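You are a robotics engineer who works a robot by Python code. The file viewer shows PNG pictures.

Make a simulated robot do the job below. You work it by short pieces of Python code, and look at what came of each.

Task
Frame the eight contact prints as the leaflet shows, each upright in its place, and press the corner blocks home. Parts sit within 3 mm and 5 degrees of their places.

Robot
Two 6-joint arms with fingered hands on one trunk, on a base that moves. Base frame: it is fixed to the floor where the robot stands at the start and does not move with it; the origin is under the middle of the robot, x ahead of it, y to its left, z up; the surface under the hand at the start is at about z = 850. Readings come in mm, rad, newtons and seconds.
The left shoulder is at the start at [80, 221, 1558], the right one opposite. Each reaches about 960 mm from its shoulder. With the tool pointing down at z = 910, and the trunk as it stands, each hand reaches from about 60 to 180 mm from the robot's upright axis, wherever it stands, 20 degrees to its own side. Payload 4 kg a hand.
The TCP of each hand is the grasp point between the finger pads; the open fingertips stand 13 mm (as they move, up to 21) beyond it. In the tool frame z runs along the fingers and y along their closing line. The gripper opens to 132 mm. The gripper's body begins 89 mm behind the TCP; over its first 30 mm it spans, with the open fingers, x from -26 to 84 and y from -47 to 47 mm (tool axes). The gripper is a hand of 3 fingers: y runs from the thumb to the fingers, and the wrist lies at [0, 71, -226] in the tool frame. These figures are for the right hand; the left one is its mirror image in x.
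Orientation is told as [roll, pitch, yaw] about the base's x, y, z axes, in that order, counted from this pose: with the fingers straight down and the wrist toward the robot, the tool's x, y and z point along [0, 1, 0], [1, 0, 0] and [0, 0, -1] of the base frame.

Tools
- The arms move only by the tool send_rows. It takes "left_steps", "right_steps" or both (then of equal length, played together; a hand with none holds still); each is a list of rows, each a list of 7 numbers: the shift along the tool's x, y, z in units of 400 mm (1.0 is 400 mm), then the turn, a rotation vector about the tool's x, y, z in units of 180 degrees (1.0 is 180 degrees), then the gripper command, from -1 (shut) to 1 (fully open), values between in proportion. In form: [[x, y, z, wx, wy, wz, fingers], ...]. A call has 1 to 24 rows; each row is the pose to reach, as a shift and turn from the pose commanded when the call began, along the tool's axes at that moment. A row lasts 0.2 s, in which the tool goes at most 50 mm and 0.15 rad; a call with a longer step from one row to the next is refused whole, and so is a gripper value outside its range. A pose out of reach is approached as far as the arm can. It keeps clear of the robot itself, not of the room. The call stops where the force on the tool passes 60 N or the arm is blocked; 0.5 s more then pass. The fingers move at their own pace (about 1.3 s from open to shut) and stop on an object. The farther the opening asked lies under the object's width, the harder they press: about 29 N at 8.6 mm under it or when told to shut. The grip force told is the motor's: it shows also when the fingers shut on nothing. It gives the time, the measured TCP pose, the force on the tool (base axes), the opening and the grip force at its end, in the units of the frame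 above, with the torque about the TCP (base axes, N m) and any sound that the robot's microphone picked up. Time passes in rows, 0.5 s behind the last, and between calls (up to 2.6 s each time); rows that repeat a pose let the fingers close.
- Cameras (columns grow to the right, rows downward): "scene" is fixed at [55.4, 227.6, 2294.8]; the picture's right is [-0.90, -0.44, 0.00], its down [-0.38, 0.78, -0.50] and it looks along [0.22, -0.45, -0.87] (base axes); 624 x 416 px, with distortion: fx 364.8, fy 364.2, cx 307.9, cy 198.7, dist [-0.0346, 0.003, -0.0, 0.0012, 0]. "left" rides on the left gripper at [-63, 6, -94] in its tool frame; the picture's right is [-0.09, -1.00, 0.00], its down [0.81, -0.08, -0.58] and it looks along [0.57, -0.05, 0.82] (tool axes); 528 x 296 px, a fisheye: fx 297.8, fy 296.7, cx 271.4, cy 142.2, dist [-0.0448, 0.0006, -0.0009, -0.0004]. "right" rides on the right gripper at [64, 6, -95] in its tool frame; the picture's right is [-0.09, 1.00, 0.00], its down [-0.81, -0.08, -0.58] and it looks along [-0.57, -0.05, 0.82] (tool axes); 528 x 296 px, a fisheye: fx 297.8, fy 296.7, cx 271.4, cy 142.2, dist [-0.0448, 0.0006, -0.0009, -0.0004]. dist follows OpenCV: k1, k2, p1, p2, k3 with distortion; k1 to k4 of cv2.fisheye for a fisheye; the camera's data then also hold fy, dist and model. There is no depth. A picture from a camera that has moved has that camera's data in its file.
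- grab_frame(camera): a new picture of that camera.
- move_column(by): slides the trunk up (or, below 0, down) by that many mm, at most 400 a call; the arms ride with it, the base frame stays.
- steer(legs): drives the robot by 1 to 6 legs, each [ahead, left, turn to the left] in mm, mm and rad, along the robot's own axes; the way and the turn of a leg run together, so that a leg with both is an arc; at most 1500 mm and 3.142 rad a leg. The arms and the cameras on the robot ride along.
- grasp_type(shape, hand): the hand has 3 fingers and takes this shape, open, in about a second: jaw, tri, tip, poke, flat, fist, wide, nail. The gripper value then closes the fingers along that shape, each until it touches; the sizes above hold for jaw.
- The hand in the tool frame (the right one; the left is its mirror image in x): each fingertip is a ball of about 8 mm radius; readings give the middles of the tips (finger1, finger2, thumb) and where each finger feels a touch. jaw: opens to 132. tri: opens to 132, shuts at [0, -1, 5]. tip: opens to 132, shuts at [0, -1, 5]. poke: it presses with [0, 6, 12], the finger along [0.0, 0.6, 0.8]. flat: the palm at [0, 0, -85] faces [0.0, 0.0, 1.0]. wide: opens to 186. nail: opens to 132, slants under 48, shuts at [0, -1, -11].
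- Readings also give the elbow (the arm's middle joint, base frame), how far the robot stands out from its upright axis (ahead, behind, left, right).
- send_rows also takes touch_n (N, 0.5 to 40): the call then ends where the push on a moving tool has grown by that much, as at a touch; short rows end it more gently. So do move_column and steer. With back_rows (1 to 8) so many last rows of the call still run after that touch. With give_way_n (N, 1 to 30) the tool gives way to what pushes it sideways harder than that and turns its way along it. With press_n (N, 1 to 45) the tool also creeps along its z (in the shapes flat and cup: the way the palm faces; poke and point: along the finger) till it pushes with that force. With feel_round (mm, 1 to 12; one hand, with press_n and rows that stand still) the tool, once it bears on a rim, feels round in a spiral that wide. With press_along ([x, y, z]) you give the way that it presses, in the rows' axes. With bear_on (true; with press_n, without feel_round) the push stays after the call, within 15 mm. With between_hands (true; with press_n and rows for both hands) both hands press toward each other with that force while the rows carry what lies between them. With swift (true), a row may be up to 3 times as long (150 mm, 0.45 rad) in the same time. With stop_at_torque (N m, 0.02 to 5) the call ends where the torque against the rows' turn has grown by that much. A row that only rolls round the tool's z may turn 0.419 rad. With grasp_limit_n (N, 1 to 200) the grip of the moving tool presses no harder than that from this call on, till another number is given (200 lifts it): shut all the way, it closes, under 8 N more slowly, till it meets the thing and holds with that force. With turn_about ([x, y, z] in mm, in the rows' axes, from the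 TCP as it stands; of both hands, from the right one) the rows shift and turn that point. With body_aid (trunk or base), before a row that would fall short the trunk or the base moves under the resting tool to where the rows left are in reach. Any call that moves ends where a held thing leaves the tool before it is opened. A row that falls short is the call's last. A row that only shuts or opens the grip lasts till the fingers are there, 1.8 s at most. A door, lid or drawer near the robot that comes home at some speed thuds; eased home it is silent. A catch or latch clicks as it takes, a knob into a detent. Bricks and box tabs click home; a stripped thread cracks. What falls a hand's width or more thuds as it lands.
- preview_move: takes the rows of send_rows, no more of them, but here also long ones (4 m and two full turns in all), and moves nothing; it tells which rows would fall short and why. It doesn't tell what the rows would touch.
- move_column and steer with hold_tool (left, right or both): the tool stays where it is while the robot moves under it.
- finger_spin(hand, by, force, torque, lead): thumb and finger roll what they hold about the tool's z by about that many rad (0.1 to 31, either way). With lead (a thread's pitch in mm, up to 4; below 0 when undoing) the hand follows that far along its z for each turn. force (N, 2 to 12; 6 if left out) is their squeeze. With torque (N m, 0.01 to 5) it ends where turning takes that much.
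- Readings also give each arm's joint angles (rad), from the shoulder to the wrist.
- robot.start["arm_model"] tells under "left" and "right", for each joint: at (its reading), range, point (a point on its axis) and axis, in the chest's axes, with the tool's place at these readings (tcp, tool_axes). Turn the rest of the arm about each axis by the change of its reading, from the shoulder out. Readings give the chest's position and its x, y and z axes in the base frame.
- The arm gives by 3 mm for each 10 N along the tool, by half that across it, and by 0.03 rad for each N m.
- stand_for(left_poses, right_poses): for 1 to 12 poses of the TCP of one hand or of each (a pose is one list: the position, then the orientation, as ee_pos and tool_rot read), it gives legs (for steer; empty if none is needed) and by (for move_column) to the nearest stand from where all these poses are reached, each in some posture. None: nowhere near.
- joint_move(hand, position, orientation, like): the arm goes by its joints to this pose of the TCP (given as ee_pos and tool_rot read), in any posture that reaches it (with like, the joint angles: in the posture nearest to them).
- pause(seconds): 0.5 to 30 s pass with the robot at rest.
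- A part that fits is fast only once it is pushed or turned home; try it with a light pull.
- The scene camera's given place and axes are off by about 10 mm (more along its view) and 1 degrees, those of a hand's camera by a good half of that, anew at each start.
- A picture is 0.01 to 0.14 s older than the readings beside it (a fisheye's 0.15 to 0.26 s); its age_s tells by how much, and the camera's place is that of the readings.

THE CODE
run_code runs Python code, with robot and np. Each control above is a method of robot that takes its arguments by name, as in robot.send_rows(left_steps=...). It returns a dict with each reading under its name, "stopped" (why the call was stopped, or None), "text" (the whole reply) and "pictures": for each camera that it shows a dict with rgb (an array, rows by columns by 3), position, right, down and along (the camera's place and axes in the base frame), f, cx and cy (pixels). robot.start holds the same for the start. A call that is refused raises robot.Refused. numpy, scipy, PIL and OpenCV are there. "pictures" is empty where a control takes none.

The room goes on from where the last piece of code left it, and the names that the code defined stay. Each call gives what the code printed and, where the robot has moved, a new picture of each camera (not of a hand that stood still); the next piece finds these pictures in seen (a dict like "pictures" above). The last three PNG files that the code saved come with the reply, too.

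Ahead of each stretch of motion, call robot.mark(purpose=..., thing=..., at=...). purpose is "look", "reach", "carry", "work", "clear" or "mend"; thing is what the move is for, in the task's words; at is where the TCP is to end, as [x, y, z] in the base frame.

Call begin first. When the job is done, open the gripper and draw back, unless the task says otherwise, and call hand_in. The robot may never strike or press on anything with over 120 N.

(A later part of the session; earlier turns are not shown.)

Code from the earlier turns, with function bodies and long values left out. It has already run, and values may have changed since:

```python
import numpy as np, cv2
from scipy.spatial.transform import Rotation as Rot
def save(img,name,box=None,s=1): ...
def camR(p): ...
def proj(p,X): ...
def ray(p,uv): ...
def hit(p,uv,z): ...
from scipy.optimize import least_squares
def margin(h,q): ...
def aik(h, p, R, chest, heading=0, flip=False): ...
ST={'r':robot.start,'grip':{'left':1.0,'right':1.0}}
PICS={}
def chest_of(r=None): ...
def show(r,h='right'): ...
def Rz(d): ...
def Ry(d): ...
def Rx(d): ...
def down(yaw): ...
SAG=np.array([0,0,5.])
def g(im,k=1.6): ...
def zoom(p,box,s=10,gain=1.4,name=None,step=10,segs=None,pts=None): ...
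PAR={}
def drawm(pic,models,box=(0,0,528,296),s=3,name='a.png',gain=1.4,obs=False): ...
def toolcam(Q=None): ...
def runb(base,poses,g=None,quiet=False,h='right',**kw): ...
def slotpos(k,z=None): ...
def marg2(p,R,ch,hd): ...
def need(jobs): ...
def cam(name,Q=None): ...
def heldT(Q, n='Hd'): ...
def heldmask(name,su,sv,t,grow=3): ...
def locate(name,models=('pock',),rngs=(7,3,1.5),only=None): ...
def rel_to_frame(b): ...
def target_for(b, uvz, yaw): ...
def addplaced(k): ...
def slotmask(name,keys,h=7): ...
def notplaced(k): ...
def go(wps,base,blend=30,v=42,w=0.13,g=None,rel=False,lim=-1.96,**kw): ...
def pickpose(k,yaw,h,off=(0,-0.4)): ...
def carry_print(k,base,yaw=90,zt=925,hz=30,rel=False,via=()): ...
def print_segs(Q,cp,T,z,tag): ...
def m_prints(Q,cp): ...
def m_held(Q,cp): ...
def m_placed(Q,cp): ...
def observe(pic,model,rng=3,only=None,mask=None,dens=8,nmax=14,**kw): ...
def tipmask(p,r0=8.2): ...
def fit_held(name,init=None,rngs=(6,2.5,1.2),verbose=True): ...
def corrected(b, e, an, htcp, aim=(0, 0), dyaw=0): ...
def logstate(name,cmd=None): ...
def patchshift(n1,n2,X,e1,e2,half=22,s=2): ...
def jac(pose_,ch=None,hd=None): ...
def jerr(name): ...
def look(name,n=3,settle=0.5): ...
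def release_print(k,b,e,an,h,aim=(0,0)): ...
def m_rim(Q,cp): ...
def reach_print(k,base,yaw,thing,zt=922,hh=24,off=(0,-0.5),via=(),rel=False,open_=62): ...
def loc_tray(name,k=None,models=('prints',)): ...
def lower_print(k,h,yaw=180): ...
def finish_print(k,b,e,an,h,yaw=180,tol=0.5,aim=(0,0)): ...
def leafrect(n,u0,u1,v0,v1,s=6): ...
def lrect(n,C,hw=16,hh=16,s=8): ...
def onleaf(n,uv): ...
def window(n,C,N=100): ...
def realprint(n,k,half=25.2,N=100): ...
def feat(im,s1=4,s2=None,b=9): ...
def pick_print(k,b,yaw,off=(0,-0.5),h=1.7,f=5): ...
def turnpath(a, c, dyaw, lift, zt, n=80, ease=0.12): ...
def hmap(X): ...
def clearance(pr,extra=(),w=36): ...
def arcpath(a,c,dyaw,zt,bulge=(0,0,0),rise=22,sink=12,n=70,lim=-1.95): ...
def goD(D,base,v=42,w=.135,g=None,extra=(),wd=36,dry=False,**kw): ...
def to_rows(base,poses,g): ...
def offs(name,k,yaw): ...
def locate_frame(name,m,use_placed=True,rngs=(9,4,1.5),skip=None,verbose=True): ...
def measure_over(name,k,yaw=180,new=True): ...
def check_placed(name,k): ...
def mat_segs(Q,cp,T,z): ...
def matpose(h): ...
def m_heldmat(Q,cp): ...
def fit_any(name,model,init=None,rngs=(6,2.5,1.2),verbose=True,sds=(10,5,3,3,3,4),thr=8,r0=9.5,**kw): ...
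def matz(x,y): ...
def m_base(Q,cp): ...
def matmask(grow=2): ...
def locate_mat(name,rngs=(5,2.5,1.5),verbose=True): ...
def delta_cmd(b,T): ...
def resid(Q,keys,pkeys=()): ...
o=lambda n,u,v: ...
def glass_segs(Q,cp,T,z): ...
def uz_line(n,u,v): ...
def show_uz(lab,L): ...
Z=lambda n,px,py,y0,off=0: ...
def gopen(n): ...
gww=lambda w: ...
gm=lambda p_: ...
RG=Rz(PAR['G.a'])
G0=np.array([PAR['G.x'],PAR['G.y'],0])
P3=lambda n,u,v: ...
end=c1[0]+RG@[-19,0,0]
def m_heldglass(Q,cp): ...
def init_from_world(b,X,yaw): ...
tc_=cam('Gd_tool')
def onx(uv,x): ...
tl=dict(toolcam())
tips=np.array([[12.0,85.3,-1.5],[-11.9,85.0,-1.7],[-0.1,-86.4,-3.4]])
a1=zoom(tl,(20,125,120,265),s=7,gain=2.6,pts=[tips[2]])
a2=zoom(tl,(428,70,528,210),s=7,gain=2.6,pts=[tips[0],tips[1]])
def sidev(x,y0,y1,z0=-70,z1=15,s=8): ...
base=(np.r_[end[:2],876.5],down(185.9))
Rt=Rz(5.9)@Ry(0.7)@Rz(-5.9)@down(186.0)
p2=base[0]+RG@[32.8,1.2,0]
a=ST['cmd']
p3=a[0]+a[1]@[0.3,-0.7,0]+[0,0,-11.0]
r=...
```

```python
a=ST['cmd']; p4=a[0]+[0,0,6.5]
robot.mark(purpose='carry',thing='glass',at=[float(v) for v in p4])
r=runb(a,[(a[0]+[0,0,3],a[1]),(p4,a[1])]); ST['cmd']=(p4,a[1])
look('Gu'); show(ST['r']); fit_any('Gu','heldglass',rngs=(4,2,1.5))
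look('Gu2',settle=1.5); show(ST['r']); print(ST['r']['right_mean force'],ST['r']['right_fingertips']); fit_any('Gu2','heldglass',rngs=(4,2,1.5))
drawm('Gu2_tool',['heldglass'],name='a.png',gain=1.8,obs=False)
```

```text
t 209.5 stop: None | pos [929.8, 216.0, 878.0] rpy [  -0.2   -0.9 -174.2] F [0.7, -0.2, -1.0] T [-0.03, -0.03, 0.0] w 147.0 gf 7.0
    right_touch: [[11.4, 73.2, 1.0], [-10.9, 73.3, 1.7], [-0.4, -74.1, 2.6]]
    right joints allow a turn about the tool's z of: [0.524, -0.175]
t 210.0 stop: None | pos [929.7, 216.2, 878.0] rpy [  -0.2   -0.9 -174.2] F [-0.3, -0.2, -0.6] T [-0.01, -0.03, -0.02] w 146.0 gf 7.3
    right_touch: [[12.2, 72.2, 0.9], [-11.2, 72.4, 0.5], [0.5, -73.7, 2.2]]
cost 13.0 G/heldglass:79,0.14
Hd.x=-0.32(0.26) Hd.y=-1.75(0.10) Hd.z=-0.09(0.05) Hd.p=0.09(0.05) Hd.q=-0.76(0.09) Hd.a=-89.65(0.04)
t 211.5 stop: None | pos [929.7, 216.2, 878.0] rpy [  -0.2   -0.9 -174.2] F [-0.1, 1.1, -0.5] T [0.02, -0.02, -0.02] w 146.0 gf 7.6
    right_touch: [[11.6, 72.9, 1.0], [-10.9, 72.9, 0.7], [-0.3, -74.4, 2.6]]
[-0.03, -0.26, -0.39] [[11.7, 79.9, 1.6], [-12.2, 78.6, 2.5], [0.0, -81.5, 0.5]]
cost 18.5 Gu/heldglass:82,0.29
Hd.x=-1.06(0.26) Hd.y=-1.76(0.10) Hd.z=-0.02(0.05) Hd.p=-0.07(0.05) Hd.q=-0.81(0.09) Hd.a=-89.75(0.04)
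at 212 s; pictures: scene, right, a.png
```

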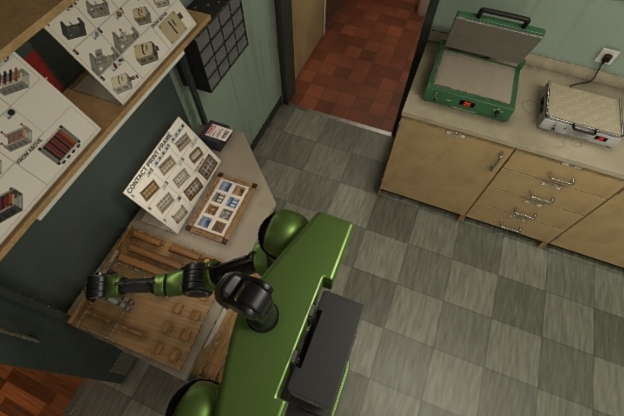

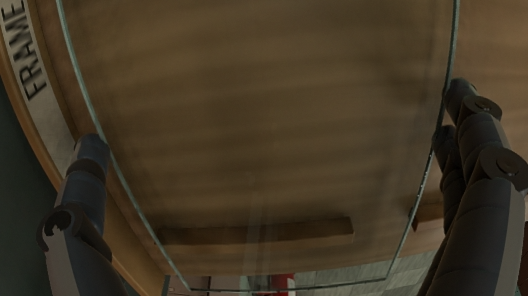

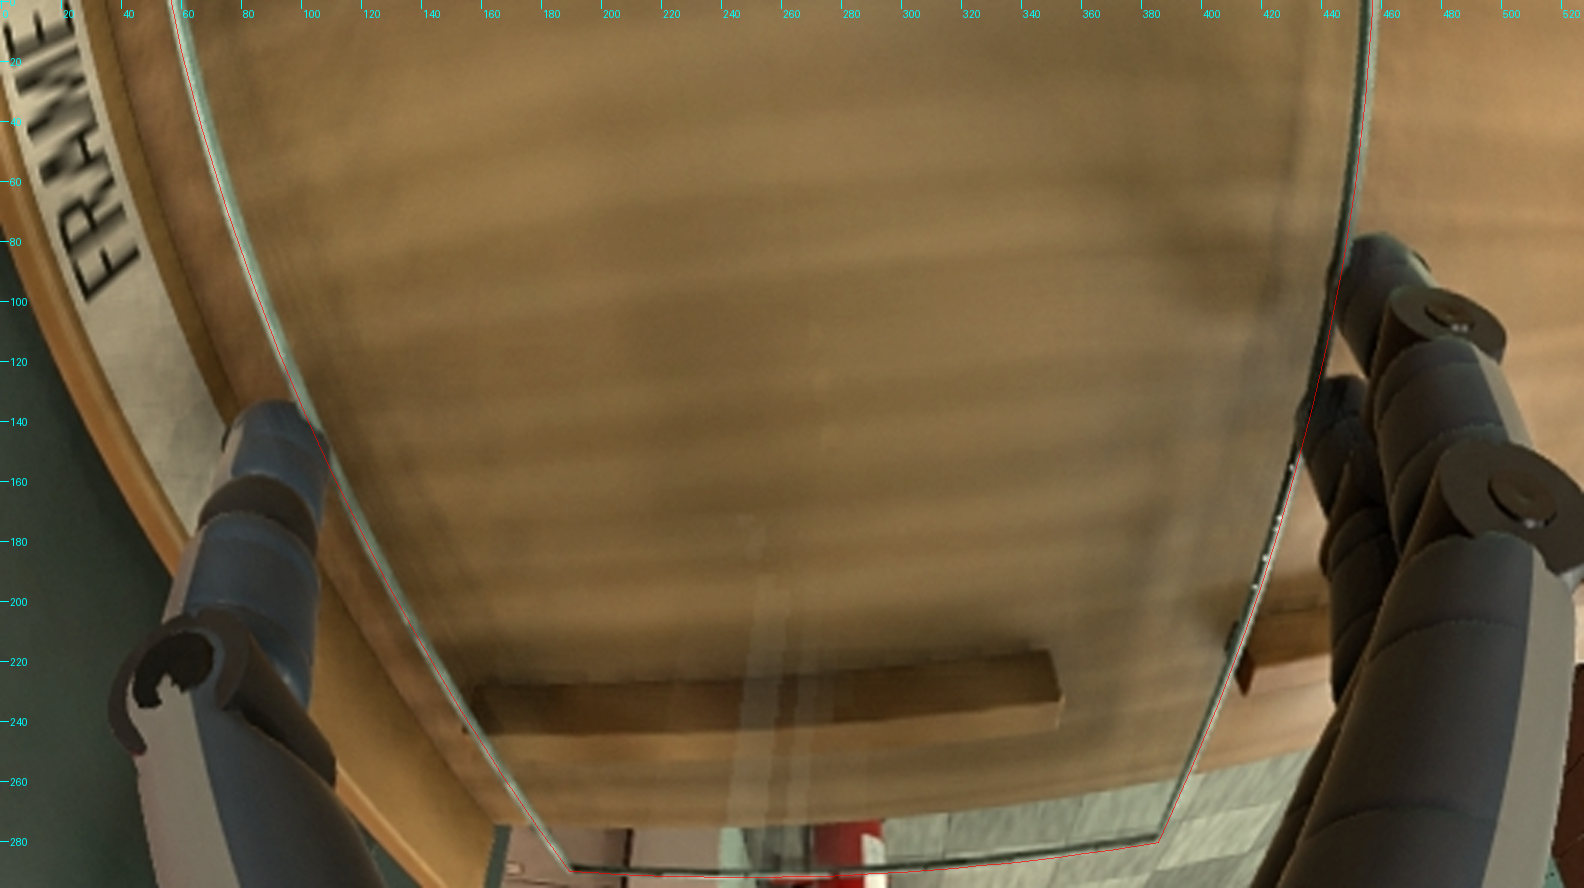

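```python
def lk(pa,pb,pts,win=13,init=None):
    A=cv2.cvtColor(PICS[pa]['rgb'],cv2.COLOR_RGB2GRAY); B=cv2.cvtColor(PICS[pb]['rgb'],cv2.COLOR_RGB2GRAY)
    s=3; up=lambda I:cv2.resize(np.clip(I*(110/I.mean()),0,255).astype(np.uint8),None,fx=s,fy=s,interpolation=cv2.INTER_CUBIC)
    p0=(np.array(pts,np.float32)*s+1).reshape(-1,1,2); p1=p0.copy() if init is None else (np.array(init,np.float32)*s+1).reshape(-1,1,2)
    q,st,err=cv2.calcOpticalFlowPyrLK(up(A),up(B),p0,p1,winSize=(win*s,win*s),maxLevel=1,flags=cv2.OPTFLOW_USE_INITIAL_FLOW,criteria=(3,50,.005))
    return (q[:,0]-1)/s,err[:,0]
for n in ('Gc','Gu2','Gj'):
    for k in ('tx','ty','tz','rx','ry','rz'): PAR[n+'_right.'+k]=PAR['Gh_right.'+k]
c0=cam('Gc_right'); c1_=cam('Gu2_right')
def onwall(uv,u=79.5):
    d=ray(c0,np.array(uv,float)); n=RG[:,0]; return c0['position']+d*((G0+RG@[u,0,0]-c0['position'])@n)/(d@n)
pts=[(24,104),(22,84),(16,62),(12,35),(38,88),(30,50),(353,223),(355,240),(418,236),(412,221),(157,235),(163,283)]
X=[onwall(p) for p in pts[:6]]+[hit(c0,np.array(p,float),z) for p,z in zip(pts[6:],(860,875.6,875.6,860,860,860))]
X=np.array(X); q,err=lk('Gc_right','Gu2_right',pts,init=proj(c1_,X)); print(np.round(q-proj(c1_,X),2).T,err.round(1))
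def fpose(x):
    c=dict(c1_); Rr=Rot.from_rotvec(x[3:]*1e-3).as_matrix(); c.update(position=c1_['position']+x[:3],right=Rr@c1_['right'],down=Rr@c1_['down'],along=Rr@c1_['along']); return c
s_=least_squares(lambda x:np.r_[(proj(fpose(x),X)-q).ravel()/.3,x[:3]/1.0,x[3:]/2],np.zeros(6),loss='soft_l1'); print(s_.x.round(2),np.round(s_.fun[:-6]*.3,2))
def tp(c):
    t=toolcam(); R=camR(c)@camR(t).T; return c['position']-R@t['position'],R
for nm,c_ in (('Gc',c0),('Gu2',fpose(s_.x))):
    fit_any(nm,'heldglass',init=[0,-1,-3 if nm=='Gc' else 0,0,0,-89.7],rngs=(4,2,1.5),verbose=False); b=tp(c_); o_,Rm=heldT(PAR)
    print(nm,b[0].round(2),[round(float((b[0]+b[1]@(o_+Rm@[u,0,0]))[2]),2) for u in (-73,0,73)])
tl=dict(toolcam()); tl['rgb']=PICS['Gu2_right']['rgb']
save(np.hstack([sidev(0,-120,-50),sidev(12,50,120)]),'b.png')
```

```text
[[ 2.21  2.22  2.08  1.7   2.04  2.12  2.01  2.    1.81  2.42  1.49  1.93]
 [-0.17 -0.42 -0.28 -0.14 -0.16 -0.3  -0.35 -0.69 -0.32  1.93 -3.53 -0.26]] [ 5.2 10.3 10.7  6.8  5.4  6.8  2.6  6.5  6.2  9.4  6.   3.4]
[ 0.59 -0.11  0.13  0.93 -3.47 -2.22] [-0.1  -0.08 -0.13  0.15 -0.03  0.    0.29 -0.15  0.07 -0.1  -0.07  0.02  0.    0.02  0.05  0.33 -0.01 -0.01 -0.63 -2.24  0.55  3.23 -0.16 -0.06]
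Gc [928.71 215.35 875.3 ] [878.23, 878.37, 878.5]
Gu2 [928.17 215.5  879.83] [881.24, 879.85, 878.45]
at 212 s; pictures: b.png
```

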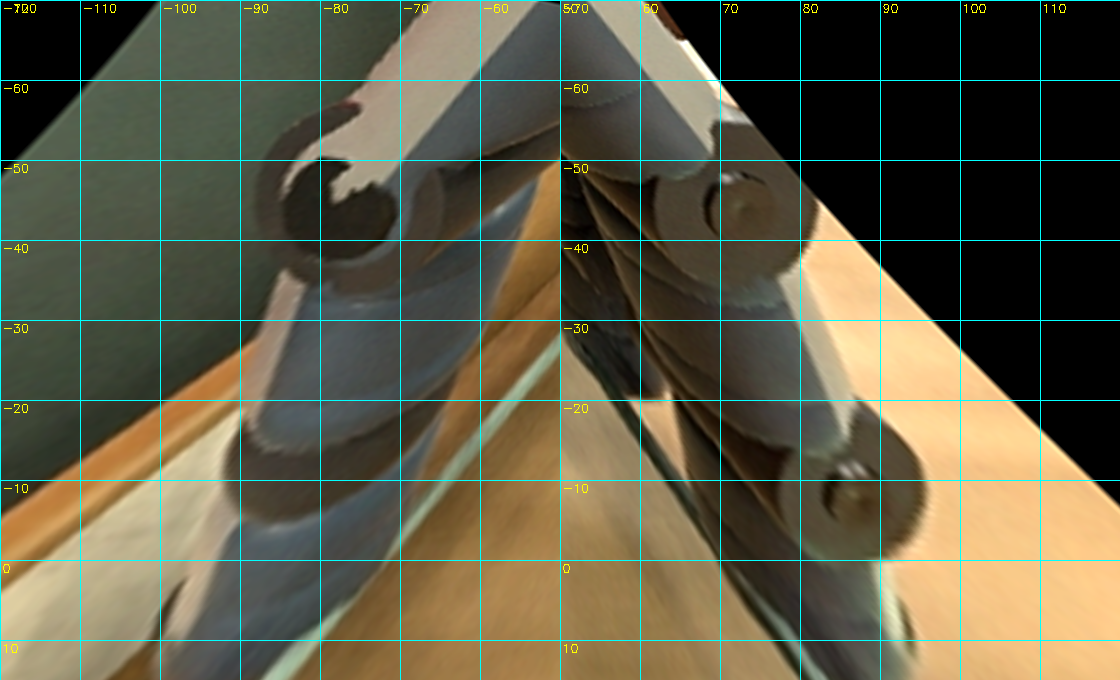

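```python
for nm,top,bot in (('Gc',(1068,721),(1056,668)),('Gh',(1045,593),(1034,552)),('Gd',(908,733),(905,680)),('Gh',(1219,571),(1203,534))):
    c=cam(nm+'_right'); X=hit(c,np.array(top)/3-1/3,875.8); d=ray(c,np.array(bot)/3-1/3); t=((X-c['position'])[:2]@d[:2])/(d[:2]@d[:2]); print(nm,RG.T@(X-G0),(c['position']+t*d)[2])
a1=zoom(cam('Gc_right'),(320,200,440,270),s=10,gain=2.4,name='a.png')
```

```text
Gc [-58.72  75.06 875.8 ] 862.6999284612363
Gh [-59.29  73.19 875.8 ] 862.8980235326952
Gd [-60.99  75.23 875.8 ] 862.967573428715
Gh [-99.99  73.01 875.8 ] 863.4913101996228
at 212 s; pictures: a.png
```

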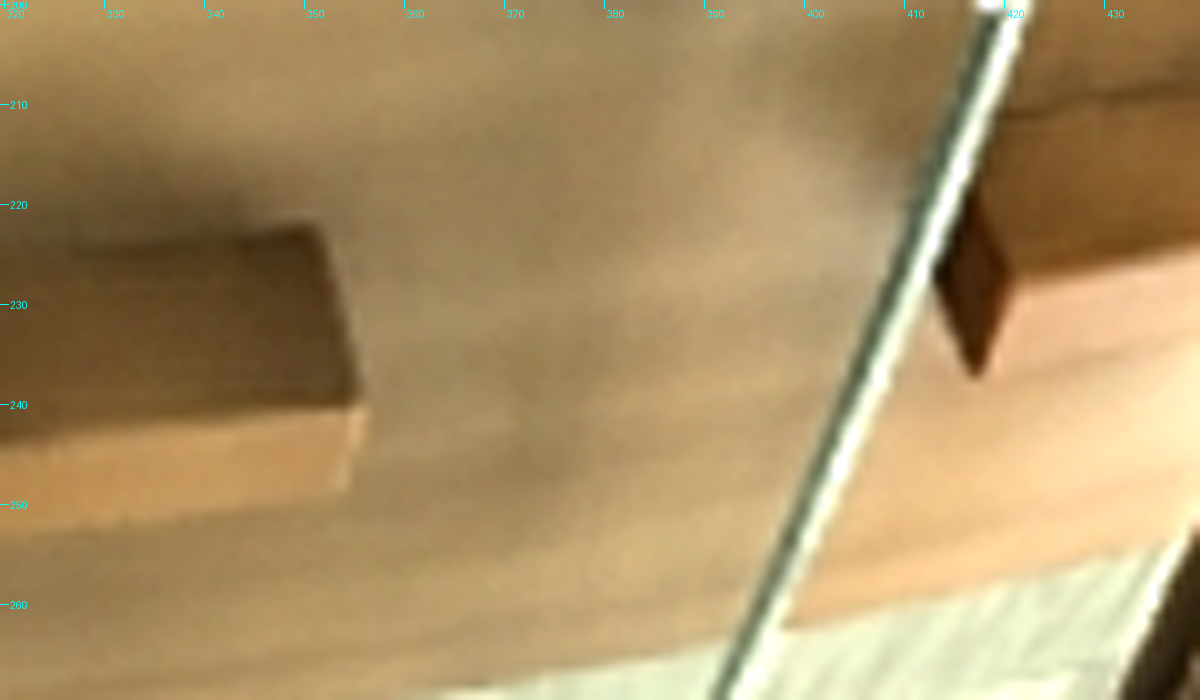

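```python
a=ST['cmd']
Rt2=Rz(5.9)@Ry(2.5)@Rz(-5.9)@down(185.7)
pA=a[0]+[0,0,-3.5]
# keep the fingers' contact height, thumb deeper; 1.5 mm toward the robot for room at the wall
pB=a[0]+RG@[0.3,0,0]+[0,0,-3.0-73*np.radians(1.8)-0.3]
robot.mark(purpose='mend',thing='glass',at=[float(v) for v in pB])
r=runb(a,[(pA,a[1]),(pA,a[1])],g=[ST['grip']['right'],gww(153)])
r=runb((pA,a[1]),[((pA+pB)/2,Rz(5.9)@Ry(1.6)@Rz(-5.9)@down(185.85)),(pB,Rt2)],touch_n=4); ST['cmd']=(pB,Rt2)
look('Gk'); show(ST['r']); print(ST['r']['right_fingertips']); fit_any('Gk','heldglass',init=[0,0,-3.8,0,2.3,-90],rngs=(6,3,1.5),sds=(1,5,4,1,1,4))
print('top at thumb %.1f, at fingers %.1f'%(matz(0,-74),matz(0,73)))
drawm('Gk_tool',['heldglass'],name='a.png',gain=1.8,obs=False)
```

```text
t 212.9 stop: None | pos [931.1, 216.5, 874.9] rpy [  -0.2   -0.9 -174.2] F [0.5, -0.7, 0.4] T [0.02, 0.01, 0.0] w 151.7 gf 0.0
    right joints allow a turn about the tool's z of: [0.524, -0.175]
t 213.8 stop: None | pos [930.9, 214.9, 874.8] rpy [  -0.2   -2.6 -174.2] F [0.8, 0.1, -0.5] T [0.02, 0.0, -0.03] w 154.0 gf 0.0
    right joints allow a turn about the tool's z of: [0.349, -0.175]
t 214.3 stop: None | pos [930.8, 215.0, 875.0] rpy [  -0.2   -2.6 -174.2] F [-0.5, 0.1, 0.8] T [0.0, 0.0, 0.01] w 154.0 gf 0.1
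[[11.6, 83.5, -1.0], [-11.8, 83.5, -0.9], [-0.1, -84.8, -2.8]]
cost 6.0 G/heldglass:69,0.12
Hd.x=-0.28(0.44) Hd.y=-1.76(0.26) Hd.z=-2.38(0.05) Hd.p=0.10(0.04) Hd.q=2.24(0.26) Hd.a=-89.66(0.03)
top at thumb -5.2, at fingers 0.5
at 214 s; pictures: scene, right, a.png
```

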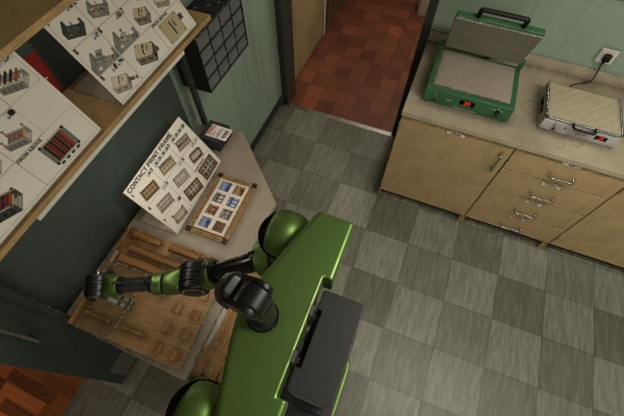

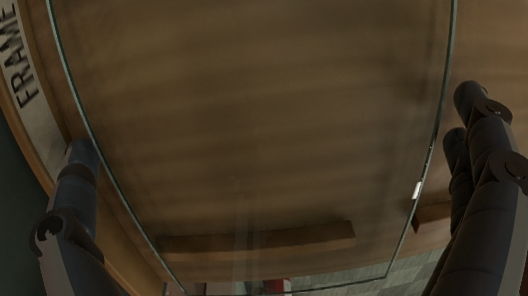

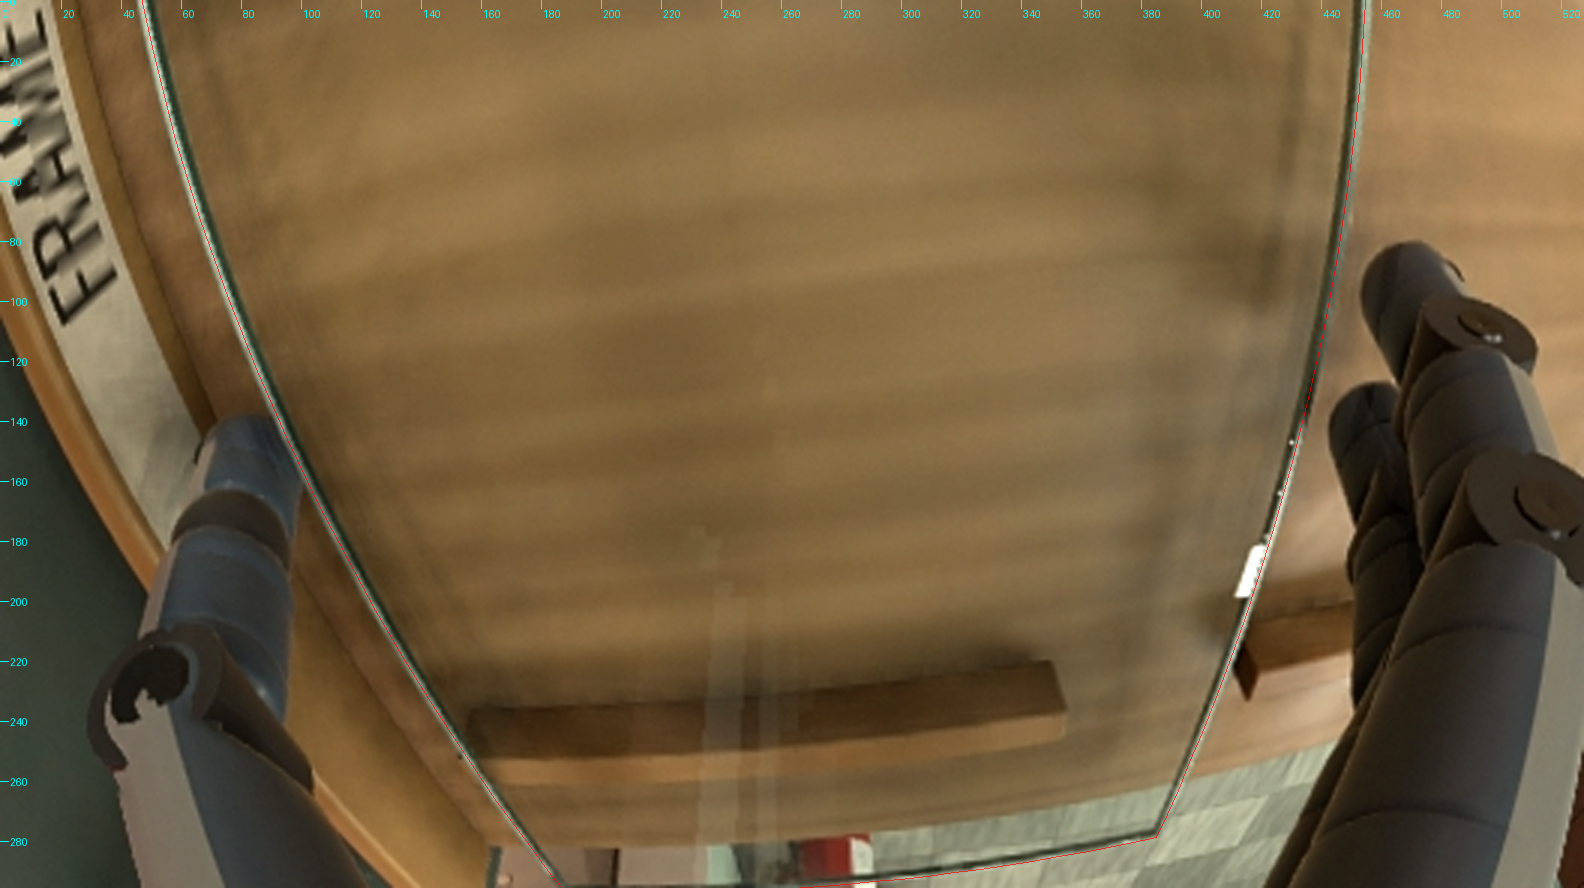

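```python
a=ST['cmd']; Rt3=Rz(5.9)@Ry(2.8)@Rz(-5.9)@down(185.7); pC=a[0]+[0,0,-2.6]
r=runb(a,[(pC,Rt3)],touch_n=4); ST['cmd']=(pC,Rt3)
r=runb(ST['cmd'],[ST['cmd']],g=gww(136),grasp_limit_n=14)
look('Gc2'); show(ST['r']); print(ST['r']['right_mean force'],ST['r']['right_fingertips']); fit_any('Gc2','heldglass',rngs=(5,2,1.5),init=[0,-1,-4.5,0.1,2.5,-89.7],sds=(1,5,4,1,1,4))
print('top at thumb %.1f, at fingers %.1f'%(matz(0,-74),matz(0,73)))
a=ST['cmd']; p4=a[0]+[0,0,7]
robot.mark(purpose='carry',thing='glass',at=[float(v) for v in p4])
r=runb(a,[(a[0]+[0,0,3.5],a[1]),(p4,a[1])]); ST['cmd']=(p4,a[1])
look('Gu3'); show(ST['r']); print(ST['r']['right_mean force'],ST['r']['right_fingertips']); fit_any('Gu3','heldglass',rngs=(5,2,1.5))
print('top at thumb %.1f, at fingers %.1f'%(matz(0,-74),matz(0,73)))
drawm('Gu3_tool',['heldglass'],name='a.png',gain=1.8,obs=False)
```

```text
t 214.9 stop: None | pos [930.8, 214.5, 872.2] rpy [  -0.2   -2.6 -174.2] F [0.0, -0.2, 0.2] T [-0.01, -0.01, 0.03] w 154.0 gf 0.1
    right joints allow a turn about the tool's z of: [0.349, -0.175]
t 215.9 stop: None | pos [930.9, 214.2, 873.8] rpy [   0.2   -2.8 -174.3] F [0.6, -1.4, 5.3] T [-0.01, -0.15, 0.0] w 145.8 gf 14.2
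    right_touch: [[12.9, 74.0, 1.9], [-11.3, 73.9, 1.8], [-0.2, -72.9, -5.2]]
    right joints allow a turn about the tool's z of: [0.349, -0.175]
t 216.4 stop: None | pos [930.9, 214.2, 873.7] rpy [   0.2   -2.8 -174.3] F [-0.5, -0.9, 5.3] T [0.01, -0.11, 0.03] w 146.8 gf 13.7
    right_touch: [[11.7, 74.4, 1.9], [-11.4, 74.6, 2.1], [-0.3, -73.4, -5.1]]
[-0.27, -0.91, 4.24] [[11.6, 80.1, 1.5], [-12.4, 80.4, 2.6], [-0.1, -81.0, -0.2]]
cost 9.2 Gc/heldglass:61,0.15
Hd.x=-0.47(0.52) Hd.y=-0.52(0.30) Hd.z=-3.10(0.05) Hd.p=0.20(0.05) Hd.q=2.23(0.30) Hd.a=-89.78(0.04)
top at thumb -6.0, at fingers -0.2
t 217.3 stop: None | pos [932.3, 215.8, 879.4] rpy [   0.1   -2.9 -174.4] F [0.1, 0.8, -0.3] T [0.01, -0.02, 0.0] w 146.8 gf 14.2
    right_touch: [[12.0, 73.3, 2.9], [-11.0, 73.4, 2.4], [0.0, -74.2, -0.3]]
    right joints allow a turn about the tool's z of: [0.349, -0.175]
t 217.8 stop: None | pos [932.5, 215.8, 879.6] rpy [   0.1   -2.9 -174.4] F [-0.2, 0.4, -0.4] T [-0.01, -0.04, -0.01] w 146.8 gf 13.8
    right_touch: [[11.9, 72.5, 3.2], [-11.7, 72.9, 2.7], [-0.2, -73.7, 0.5]]
[-0.34, 0.01, -0.12] [[12.7, 78.6, 3.8], [-11.8, 79.5, 1.4], [-0.1, -81.0, -0.2]]
cost 7.2 Gu/heldglass:60,0.07
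Hd.x=-1.30(0.38) Hd.y=-0.56(0.22) Hd.z=-0.15(0.05) Hd.p=0.34(0.05) Hd.q=1.64(0.22) Hd.a=-89.73(0.04)
top at thumb -2.2, at fingers 2.0
at 218 s; pictures: scene, right, a.png
```

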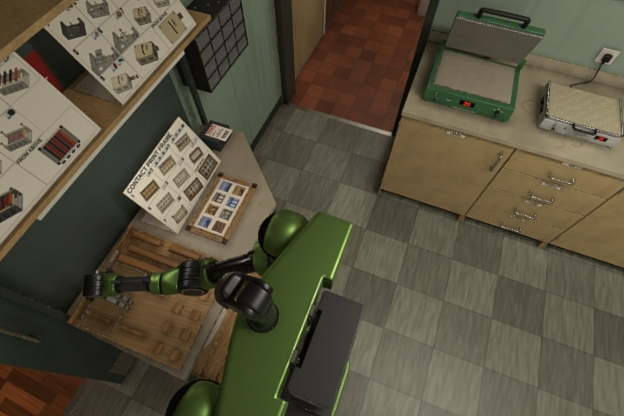

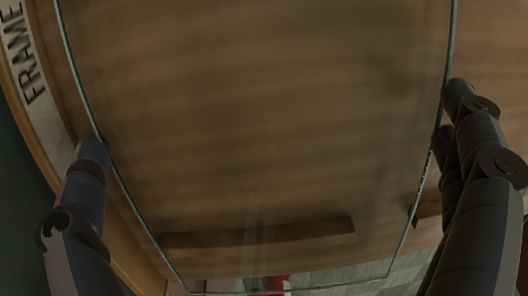

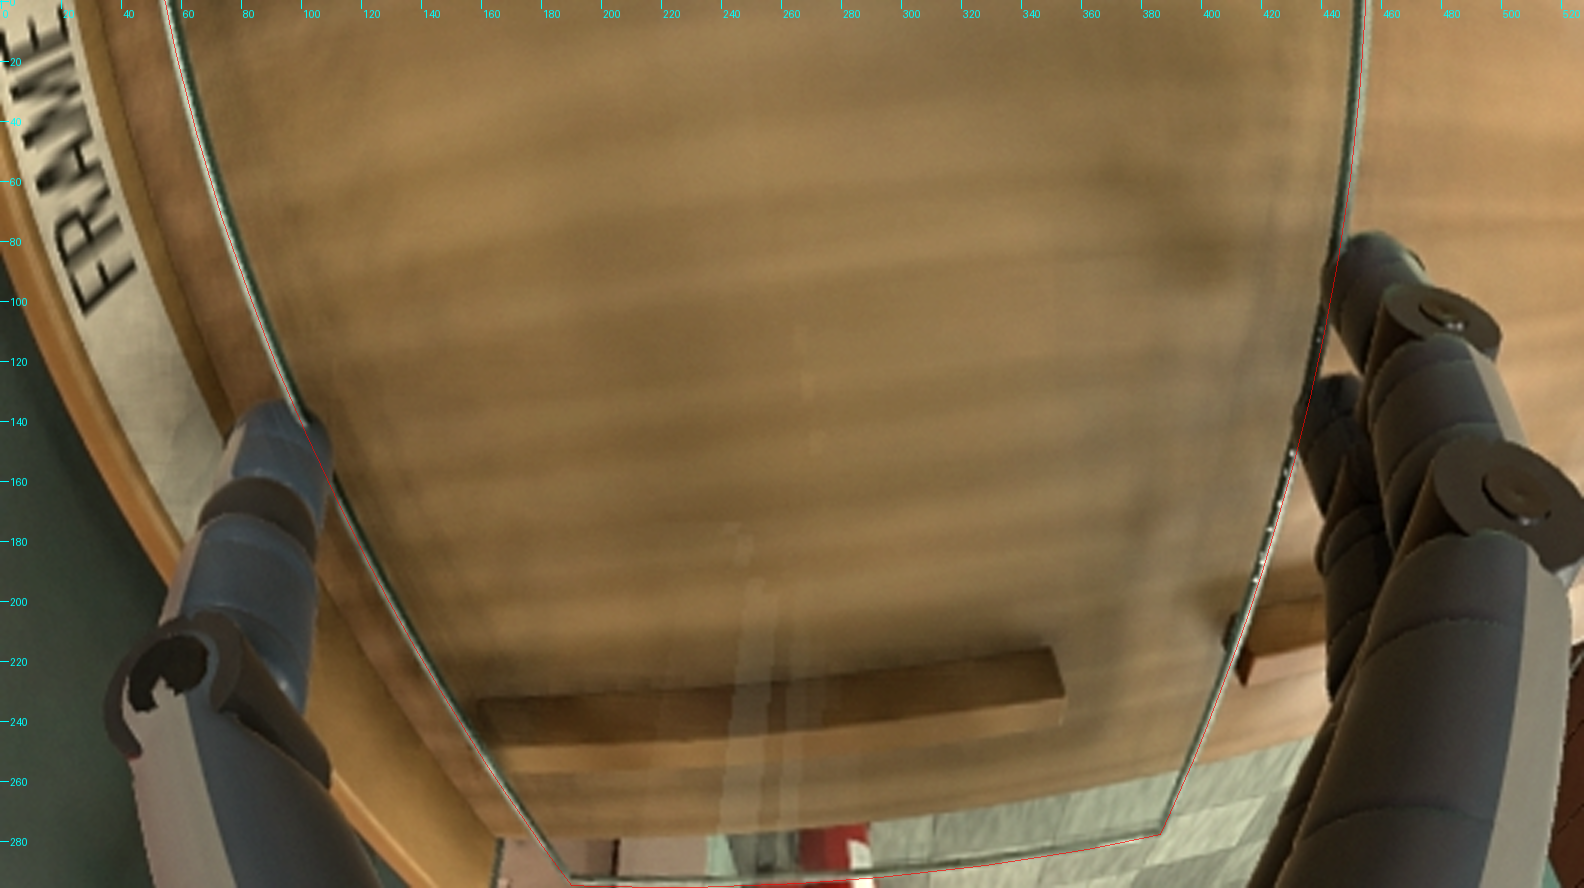

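```python
look('Gu4',settle=1.5); show(ST['r']); print(ST['r']['right_mean force'],ST['r']['right_fingertips']); fit_any('Gu4','heldglass',rngs=(5,2,1.5))
print('top at thumb %.1f, at fingers %.1f'%(matz(0,-74),matz(0,73)))
A=PICS['Gu3_right']['rgb'].astype(float); B=PICS['Gu4_right']['rgb'].astype(float)
save(np.clip(128+4*(B-A*B.mean()/A.mean()),0,255).astype(np.uint8),'b.png',s=3)
```

```text
t 219.3 stop: None | pos [932.6, 215.8, 879.7] rpy [   0.1   -2.9 -174.4] F [1.2, -0.4, 0.3] T [0.02, -0.08, -0.02] w 146.8 gf 13.9
    right_touch: [[11.8, 72.8, 3.1], [-12.8, 73.5, 3.2], [0.5, -73.9, 0.2]]
[-0.34, -0.3, -0.02] [[12.7, 78.6, 3.8], [-11.8, 79.5, 1.4], [-0.1, -81.0, -0.2]]
cost 9.2 Gu/heldglass:67,0.14
Hd.x=-0.70(0.33) Hd.y=-1.11(0.19) Hd.z=-0.09(0.05) Hd.p=0.31(0.05) Hd.q=1.00(0.19) Hd.a=-89.70(0.04)
top at thumb -1.4, at fingers 1.2
at 219 s; pictures: scene, b.png
```

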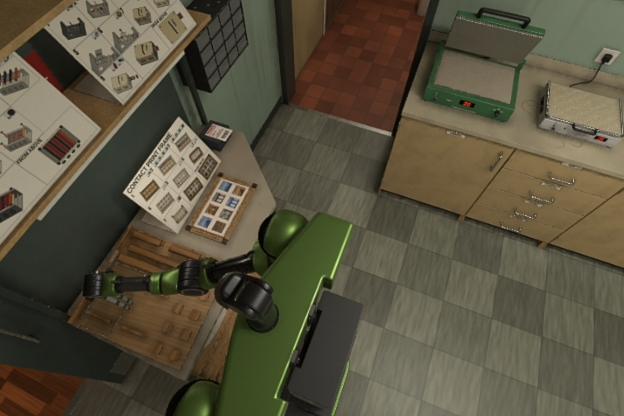

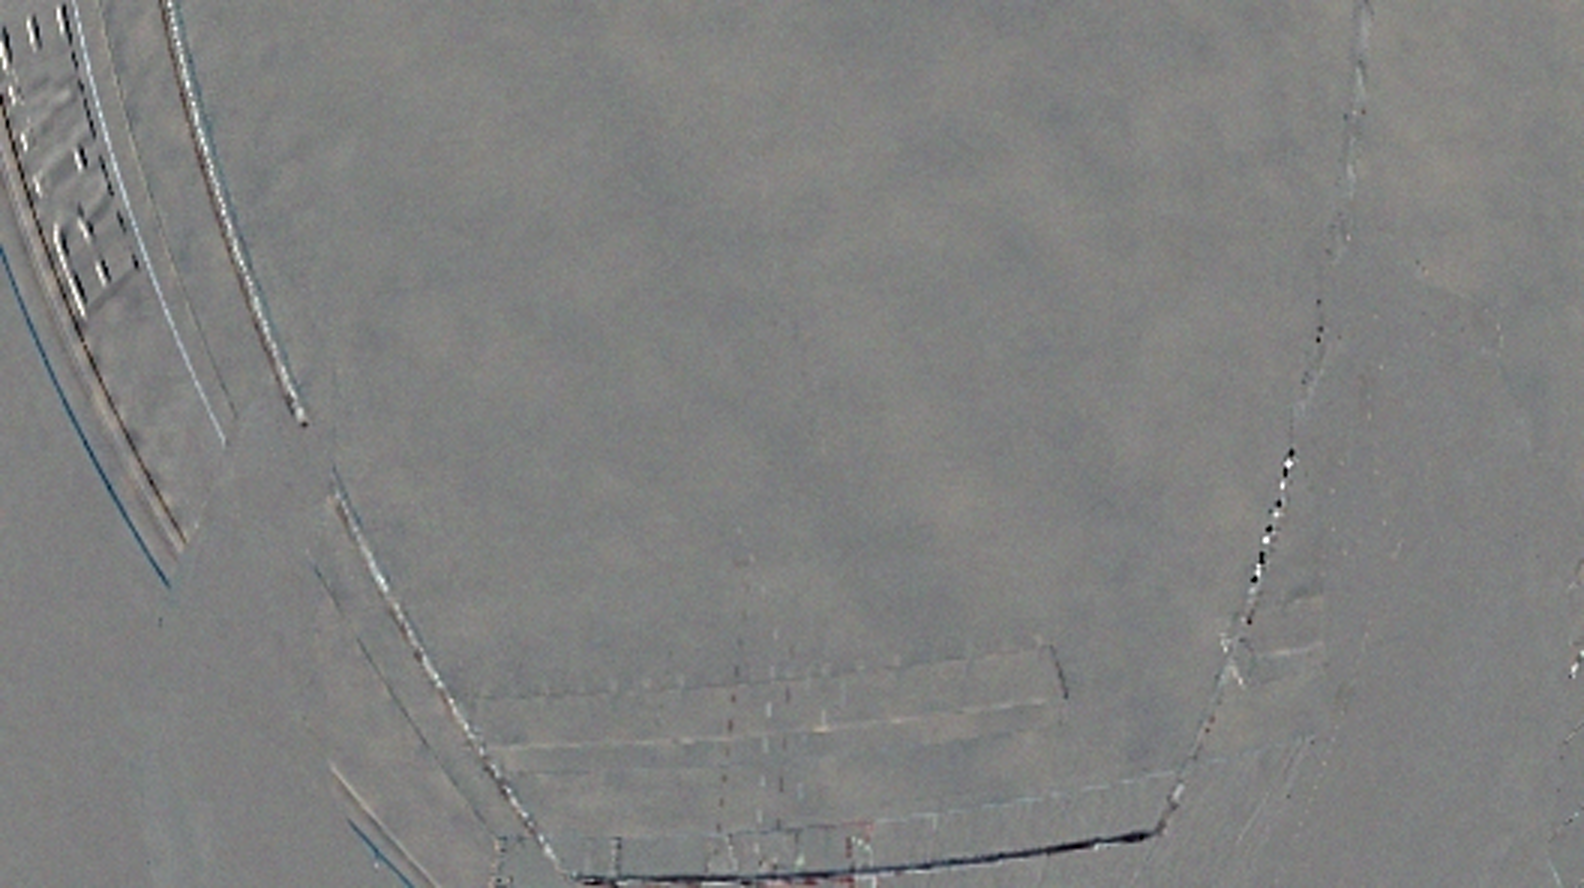

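```python
def relloc(name):
    for k in ('tx','ty','tz','rx','ry','rz'): PAR[name+'_right.'+k]=PAR['Gh_right.'+k]
    global c1_
    c1_=cam(name+'_right'); I=[0,1,2,3,4,5,6,7,8,11]
    q,err=lk('Gc_right',name+'_right',[pts[i] for i in I],init=proj(c1_,X[I]))
    s_=least_squares(lambda x:np.r_[(proj(fpose(x),X[I])-q).ravel()/.3,x[:3]/1.0,x[3:]/2],np.zeros(6),loss='soft_l1')
    return tp(fpose(s_.x))
for nm in ('Gc','Gu2','Gk','Gc2','Gu3','Gu4'):
    b=relloc(nm); fit_any(nm,'heldglass',init=[-0.3,-1,-2,0.1,1,-89.7],rngs=(5,2,1.5),verbose=False,sds=(.3,5,4,1,3,4)); o_,Rm=heldT(PAR)
    print(nm,b[0].round(2),[round(float((b[0]+b[1]@(o_+Rm@[u,v,0]))[2]),2) for u,v in ((-73,0),(0,0),(73,0),(0,133),(0,-133))],[round(PAR['Hd.'+k],2) for k in 'xyzpqa'])
a1=zoom(cam('Gc2_right'),(130,215,210,296),s=8,gain=2.4); a2=zoom(cam('Gu4_right'),(130,215,210,296),s=8,gain=2.4)
save(np.hstack([a1,a2]),'a.png')
```

```text
Traceback (most recent call last):
  File "code136", line 10, in <module>
    b=relloc(nm); fit_any(nm,'heldglass',init=[-0.3,-1,-2,0.1,1,-89.7],rngs=(5,2,1.5),verbose=False,sds=(.3,5,4,1,3,4)); o_,Rm=heldT(PAR)
  File "code136", line 6, in relloc
    q,err=lk('Gc_right',name+'_right',[pts[i] for i in I],init=proj(c1_,X[I]))
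                                                                        ~^^^
IndexError: index 3 is out of bounds for axis 0 with size 3
at 219 s; pictures: none, as the robot has not moved
```

```python
XREF=np.array([onwall(p) for p in pts[:6]]+[hit(c0,np.array(p,float),z) for p,z in zip(pts[6:],(863,875.8,875.8,863,863,863))]); PREF=list(pts)
def relloc(name):
    for k in ('tx','ty','tz','rx','ry','rz'): PAR[name+'_right.'+k]=PAR['Gh_right.'+k]
    global c1_
    c1_=cam(name+'_right'); I=[0,1,2,3,4,5,6,7,8,11]
    q,err=lk('Gc_right',name+'_right',[PREF[i] for i in I],init=proj(c1_,XREF[I]))
    s_=least_squares(lambda x:np.r_[(proj(fpose(x),XREF[I])-q).ravel()/.3,x[:3]/1.0,x[3:]/2],np.zeros(6),loss='soft_l1')
    return tp(fpose(s_.x))
for nm in ('Gc','Gu2','Gk','Gc2','Gu3','Gu4'):
    b=relloc(nm); fit_any(nm,'heldglass',init=[-0.3,-1,-2,0.1,1,-89.7],rngs=(5,2,1.5),verbose=False,sds=(.3,5,4,1,3,4)); o_,Rm=heldT(PAR)
    print(nm,b[0].round(2),[round(float((b[0]+b[1]@(o_+Rm@[u,v,0]))[2]),2) for u,v in ((-73,0),(0,0),(73,0),(0,133),(0,-133))],[round(float(PAR['Hd.'+k]),2) for k in 'xyzpqa'])
a1=zoom(cam('Gc2_right'),(130,215,210,296),s=8,gain=2.4); a2=zoom(cam('Gu4_right'),(130,215,210,296),s=8,gain=2.4)
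save(np.hstack([a1,a2]),'a.png')
```

```text
Gc [928.71 215.35 875.3 ] [878.11, 878.37, 878.63, 878.76, 877.98] [-0.26, -0.65, -3.07, 0.04, 0.55, -89.67]
Gu2 [928.32 215.45 879.87] [881.49, 879.89, 878.29, 880.17, 879.61] [-0.68, -1.81, -0.03, -0.01, -0.85, -89.77]
Gk [928.8  215.26 876.12] [878.48, 878.43, 878.39, 878.8, 878.07] [-0.31, -1.76, -2.38, 0.1, 2.24, -89.66]
Gc2 [930.19 215.49 875.29] [878.76, 878.36, 877.96, 878.47, 878.26] [-0.35, -0.61, -3.11, 0.2, 2.14, -89.78]
Gu3 [929.82 214.65 880.29] [881.98, 880.45, 878.91, 881.11, 879.78] [-0.59, -0.9, -0.2, 0.34, 1.27, -89.72]
Gu4 [930.09 214.65 880.39] [882.53, 880.46, 878.39, 881.06, 879.86] [-0.44, -1.25, -0.13, 0.32, 0.85, -89.7]
at 219 s; pictures: a.png
```

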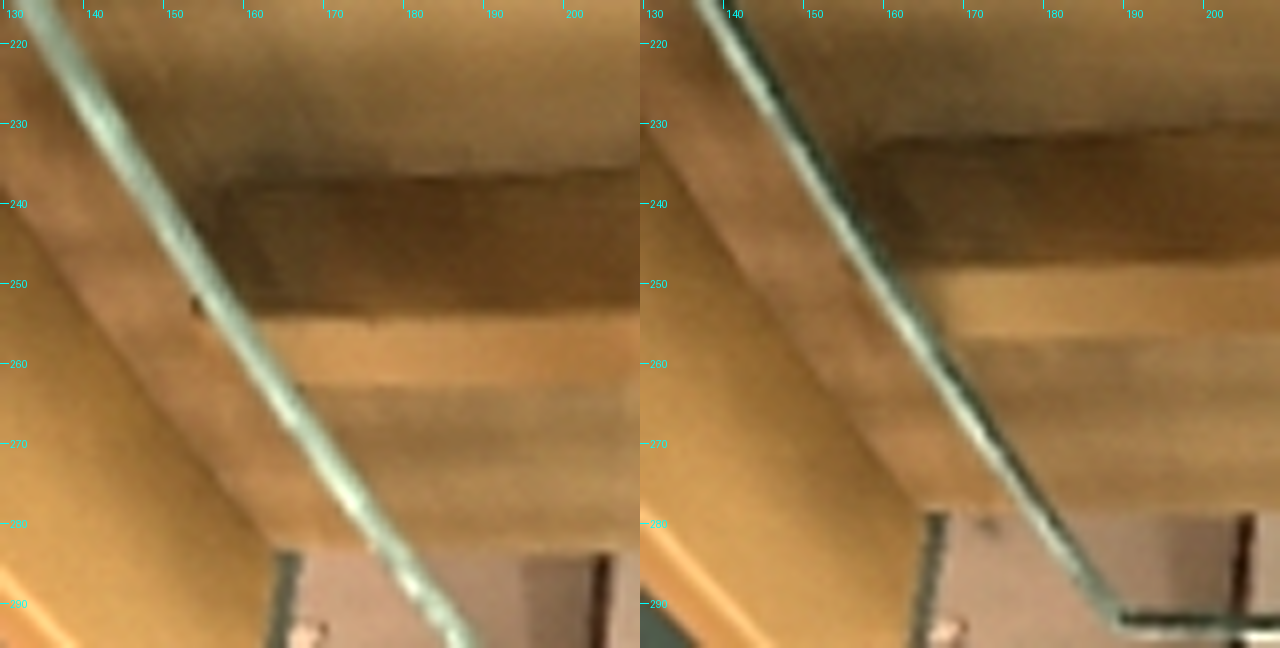

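```python
rows_=[]
for nm in ('W1','B2g','Mr'):
    tl=dict(toolcam()); tl['rgb']=PICS[nm+'_right']['rgb']; print(nm,PICS[nm+'_right'].get('tips'))
    rows_.append(np.hstack([sidev(0,-110,-10,s=5),sidev(12,10,110,s=5)]))
save(np.vstack(rows_),'a.png')
print(SAG)
```

```text
W1 [[ 12.2  74.1   5.1]
 [-12.3  73.9   4.9]
 [  0.2 -75.3   4.2]]
B2g [[ 11.8  38.8   5. ]
 [-12.1  38.9   5. ]
 [ -0.4 -39.7   4.4]]
Mr [[ 12.   32.8   5. ]
 [-12.5  33.7   5.4]
 [ -0.5 -32.5   3.6]]
[0. 0. 5.]
at 219 s; pictures: a.png
```

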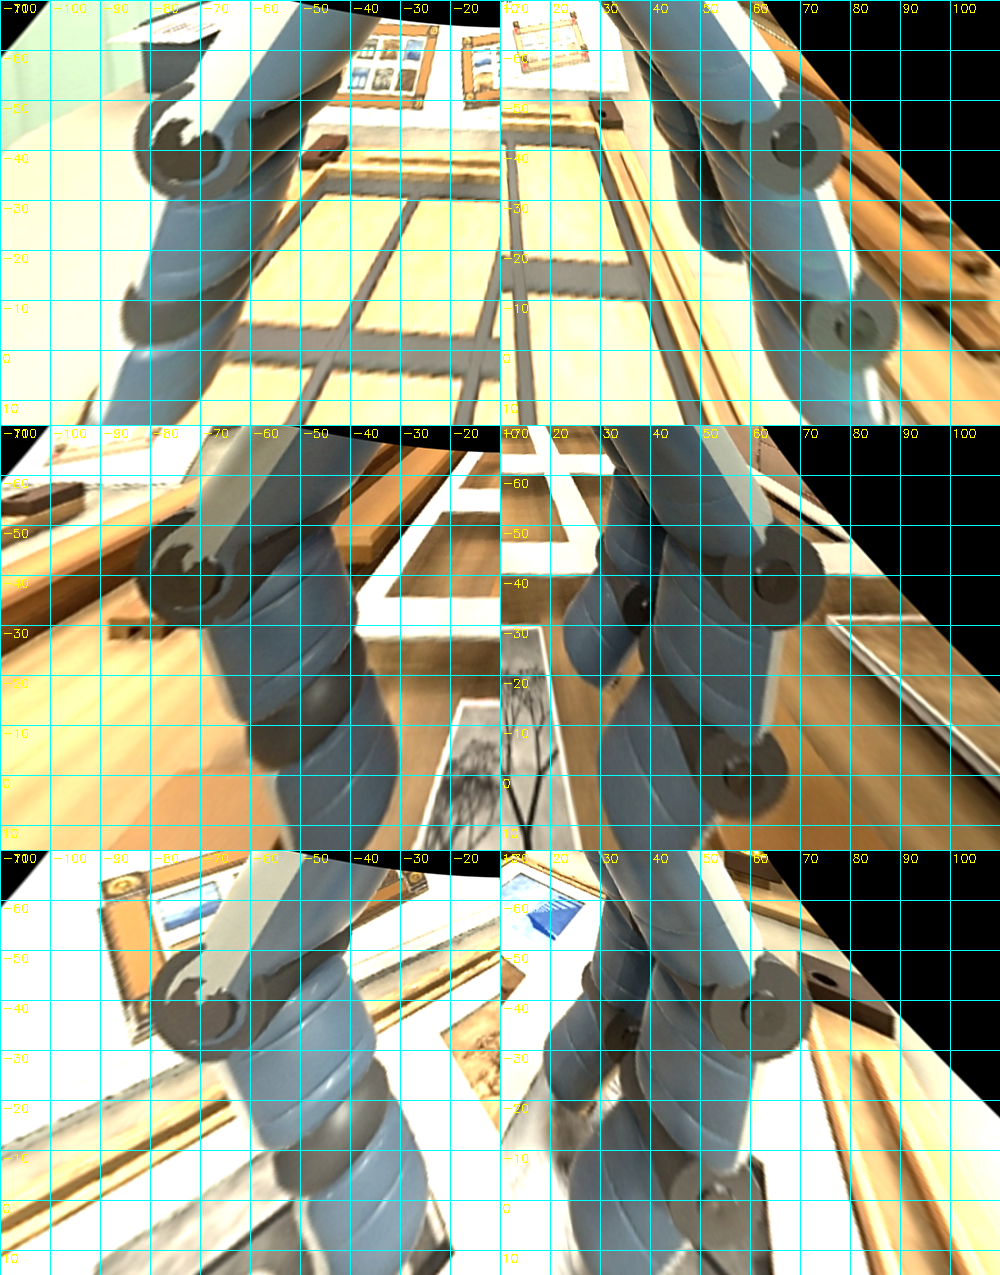

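```python
def tiltv(yaw,ang): return Rz(yaw)@Rx(ang)@Rz(-yaw)
WL,WR,TL,TR=104,90,8.5,9.5
def two_poses(C,yaw,ztop,gapL=0,gapR=0,depth=3.0):
    Rg=Rz(yaw); RL=tiltv(yaw,-TL)@down(yaw+90); RR=tiltv(yaw,-TR)@down(yaw+90)
    RR=tiltv(yaw,TR)@down(yaw+90)
    tipL=np.array([0,WL/2+8,5]); tipR=np.array([0,-WR/2-8.7,4])
    pL=np.r_[C,ztop-depth]+Rg@[0,133.7+7.7+gapL,0]-RL@tipL; pR=np.r_[C,ztop-depth]+Rg@[0,-133.7-7.7-gapR,0]-RR@tipR
    return (pL,RL),(pR,RR)
def marg3(h,p,R,ch,hd):
    q=aik(h,np.array(p)+SAG,R,np.array(ch,float),hd)
    return (-1,None) if q is None else (round(min(margin(h,q),q[2]-0.12),2),np.round(q,2))
ch0,hd=chest_of()
for du in (-60,-72,-85):
    C=(G0+RG@[-16.3+du,18,0])[:2]; L,R_=two_poses(C,5.9,878.3)
    print(du,C.round(),L[0].round(),R_[0].round(),'inner tips z',(L[0]+L[1]@[0,-WL/2-8.7,4])[2].round(1),(R_[0]+R_[1]@[0,WR/2+8,5])[2].round(1))
    for z in (1338,1380,1410): print('  ',z,marg3('left',*L,np.r_[ch0[:2],z],hd),marg3('right',*R_,np.r_[ch0[:2],z],hd))
print(robot.start['arm_model']['left'].keys() if hasattr(robot.start['arm_model']['left'],'keys') else '')
```

```text
-60 [870. 227.] [861. 309. 889.] [879. 138. 888.] inner tips z 894.1 891.9
   1338 (np.float64(0.26), array([ 0.06,  0.65,  1.16,  0.86, -1.74,  1.74])) (np.float64(0.16), array([-0.37,  0.85,  0.85, -0.52, -1.85, -1.35]))
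   1380 (np.float64(0.34), array([ 0.06,  0.64,  1.06,  0.85, -1.67,  1.65])) (np.float64(0.27), array([-0.37,  0.86,  0.71, -0.51, -1.74, -1.28]))
   1410 (np.float64(0.4), array([ 0.06,  0.64,  0.96,  0.85, -1.61,  1.58])) (np.float64(0.37), array([-0.37,  0.89,  0.56, -0.5 , -1.63, -1.23]))
-72 [858. 226.] [849. 308. 889.] [867. 137. 888.] inner tips z 894.1 891.9
   1338 (np.float64(0.24), array([ 0.06,  0.61,  1.23,  0.87, -1.76,  1.76])) (np.float64(0.12), array([-0.38,  0.8 ,  0.94, -0.53, -1.89, -1.37]))
   1380 (np.float64(0.32), array([ 0.06,  0.59,  1.13,  0.85, -1.69,  1.67])) (np.float64(0.22), array([-0.38,  0.8 ,  0.82, -0.51, -1.78, -1.3 ]))
   1410 (np.float64(0.38), array([ 0.06,  0.59,  1.04,  0.85, -1.63,  1.61])) (np.float64(0.31), array([-0.38,  0.82,  0.7 , -0.5 , -1.69, -1.25]))
-85 [845. 224.] [836. 307. 889.] [854. 136. 888.] inner tips z 894.1 891.9
   1338 (np.float64(0.23), array([ 0.06,  0.57,  1.29,  0.87, -1.78,  1.78])) (np.float64(0.08), array([-0.38,  0.75,  1.02, -0.53, -1.93, -1.38]))
   1380 (np.float64(0.3), array([ 0.06,  0.55,  1.2 ,  0.86, -1.71,  1.69])) (np.float64(0.18), array([-0.38,  0.75,  0.92, -0.52, -1.83, -1.32]))
   1410 (np.float64(0.35), array([ 0.06,  0.55,  1.12,  0.85, -1.65,  1.63])) (np.float64(0.26), array([-0.38,  0.76,  0.81, -0.51, -1.74, -1.27]))
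dict_keys(['at', 'range', 'point', 'axis', 'slides', 'tcp', 'tool_axes'])
at 219 s; pictures: none, as the robot has not moved
```

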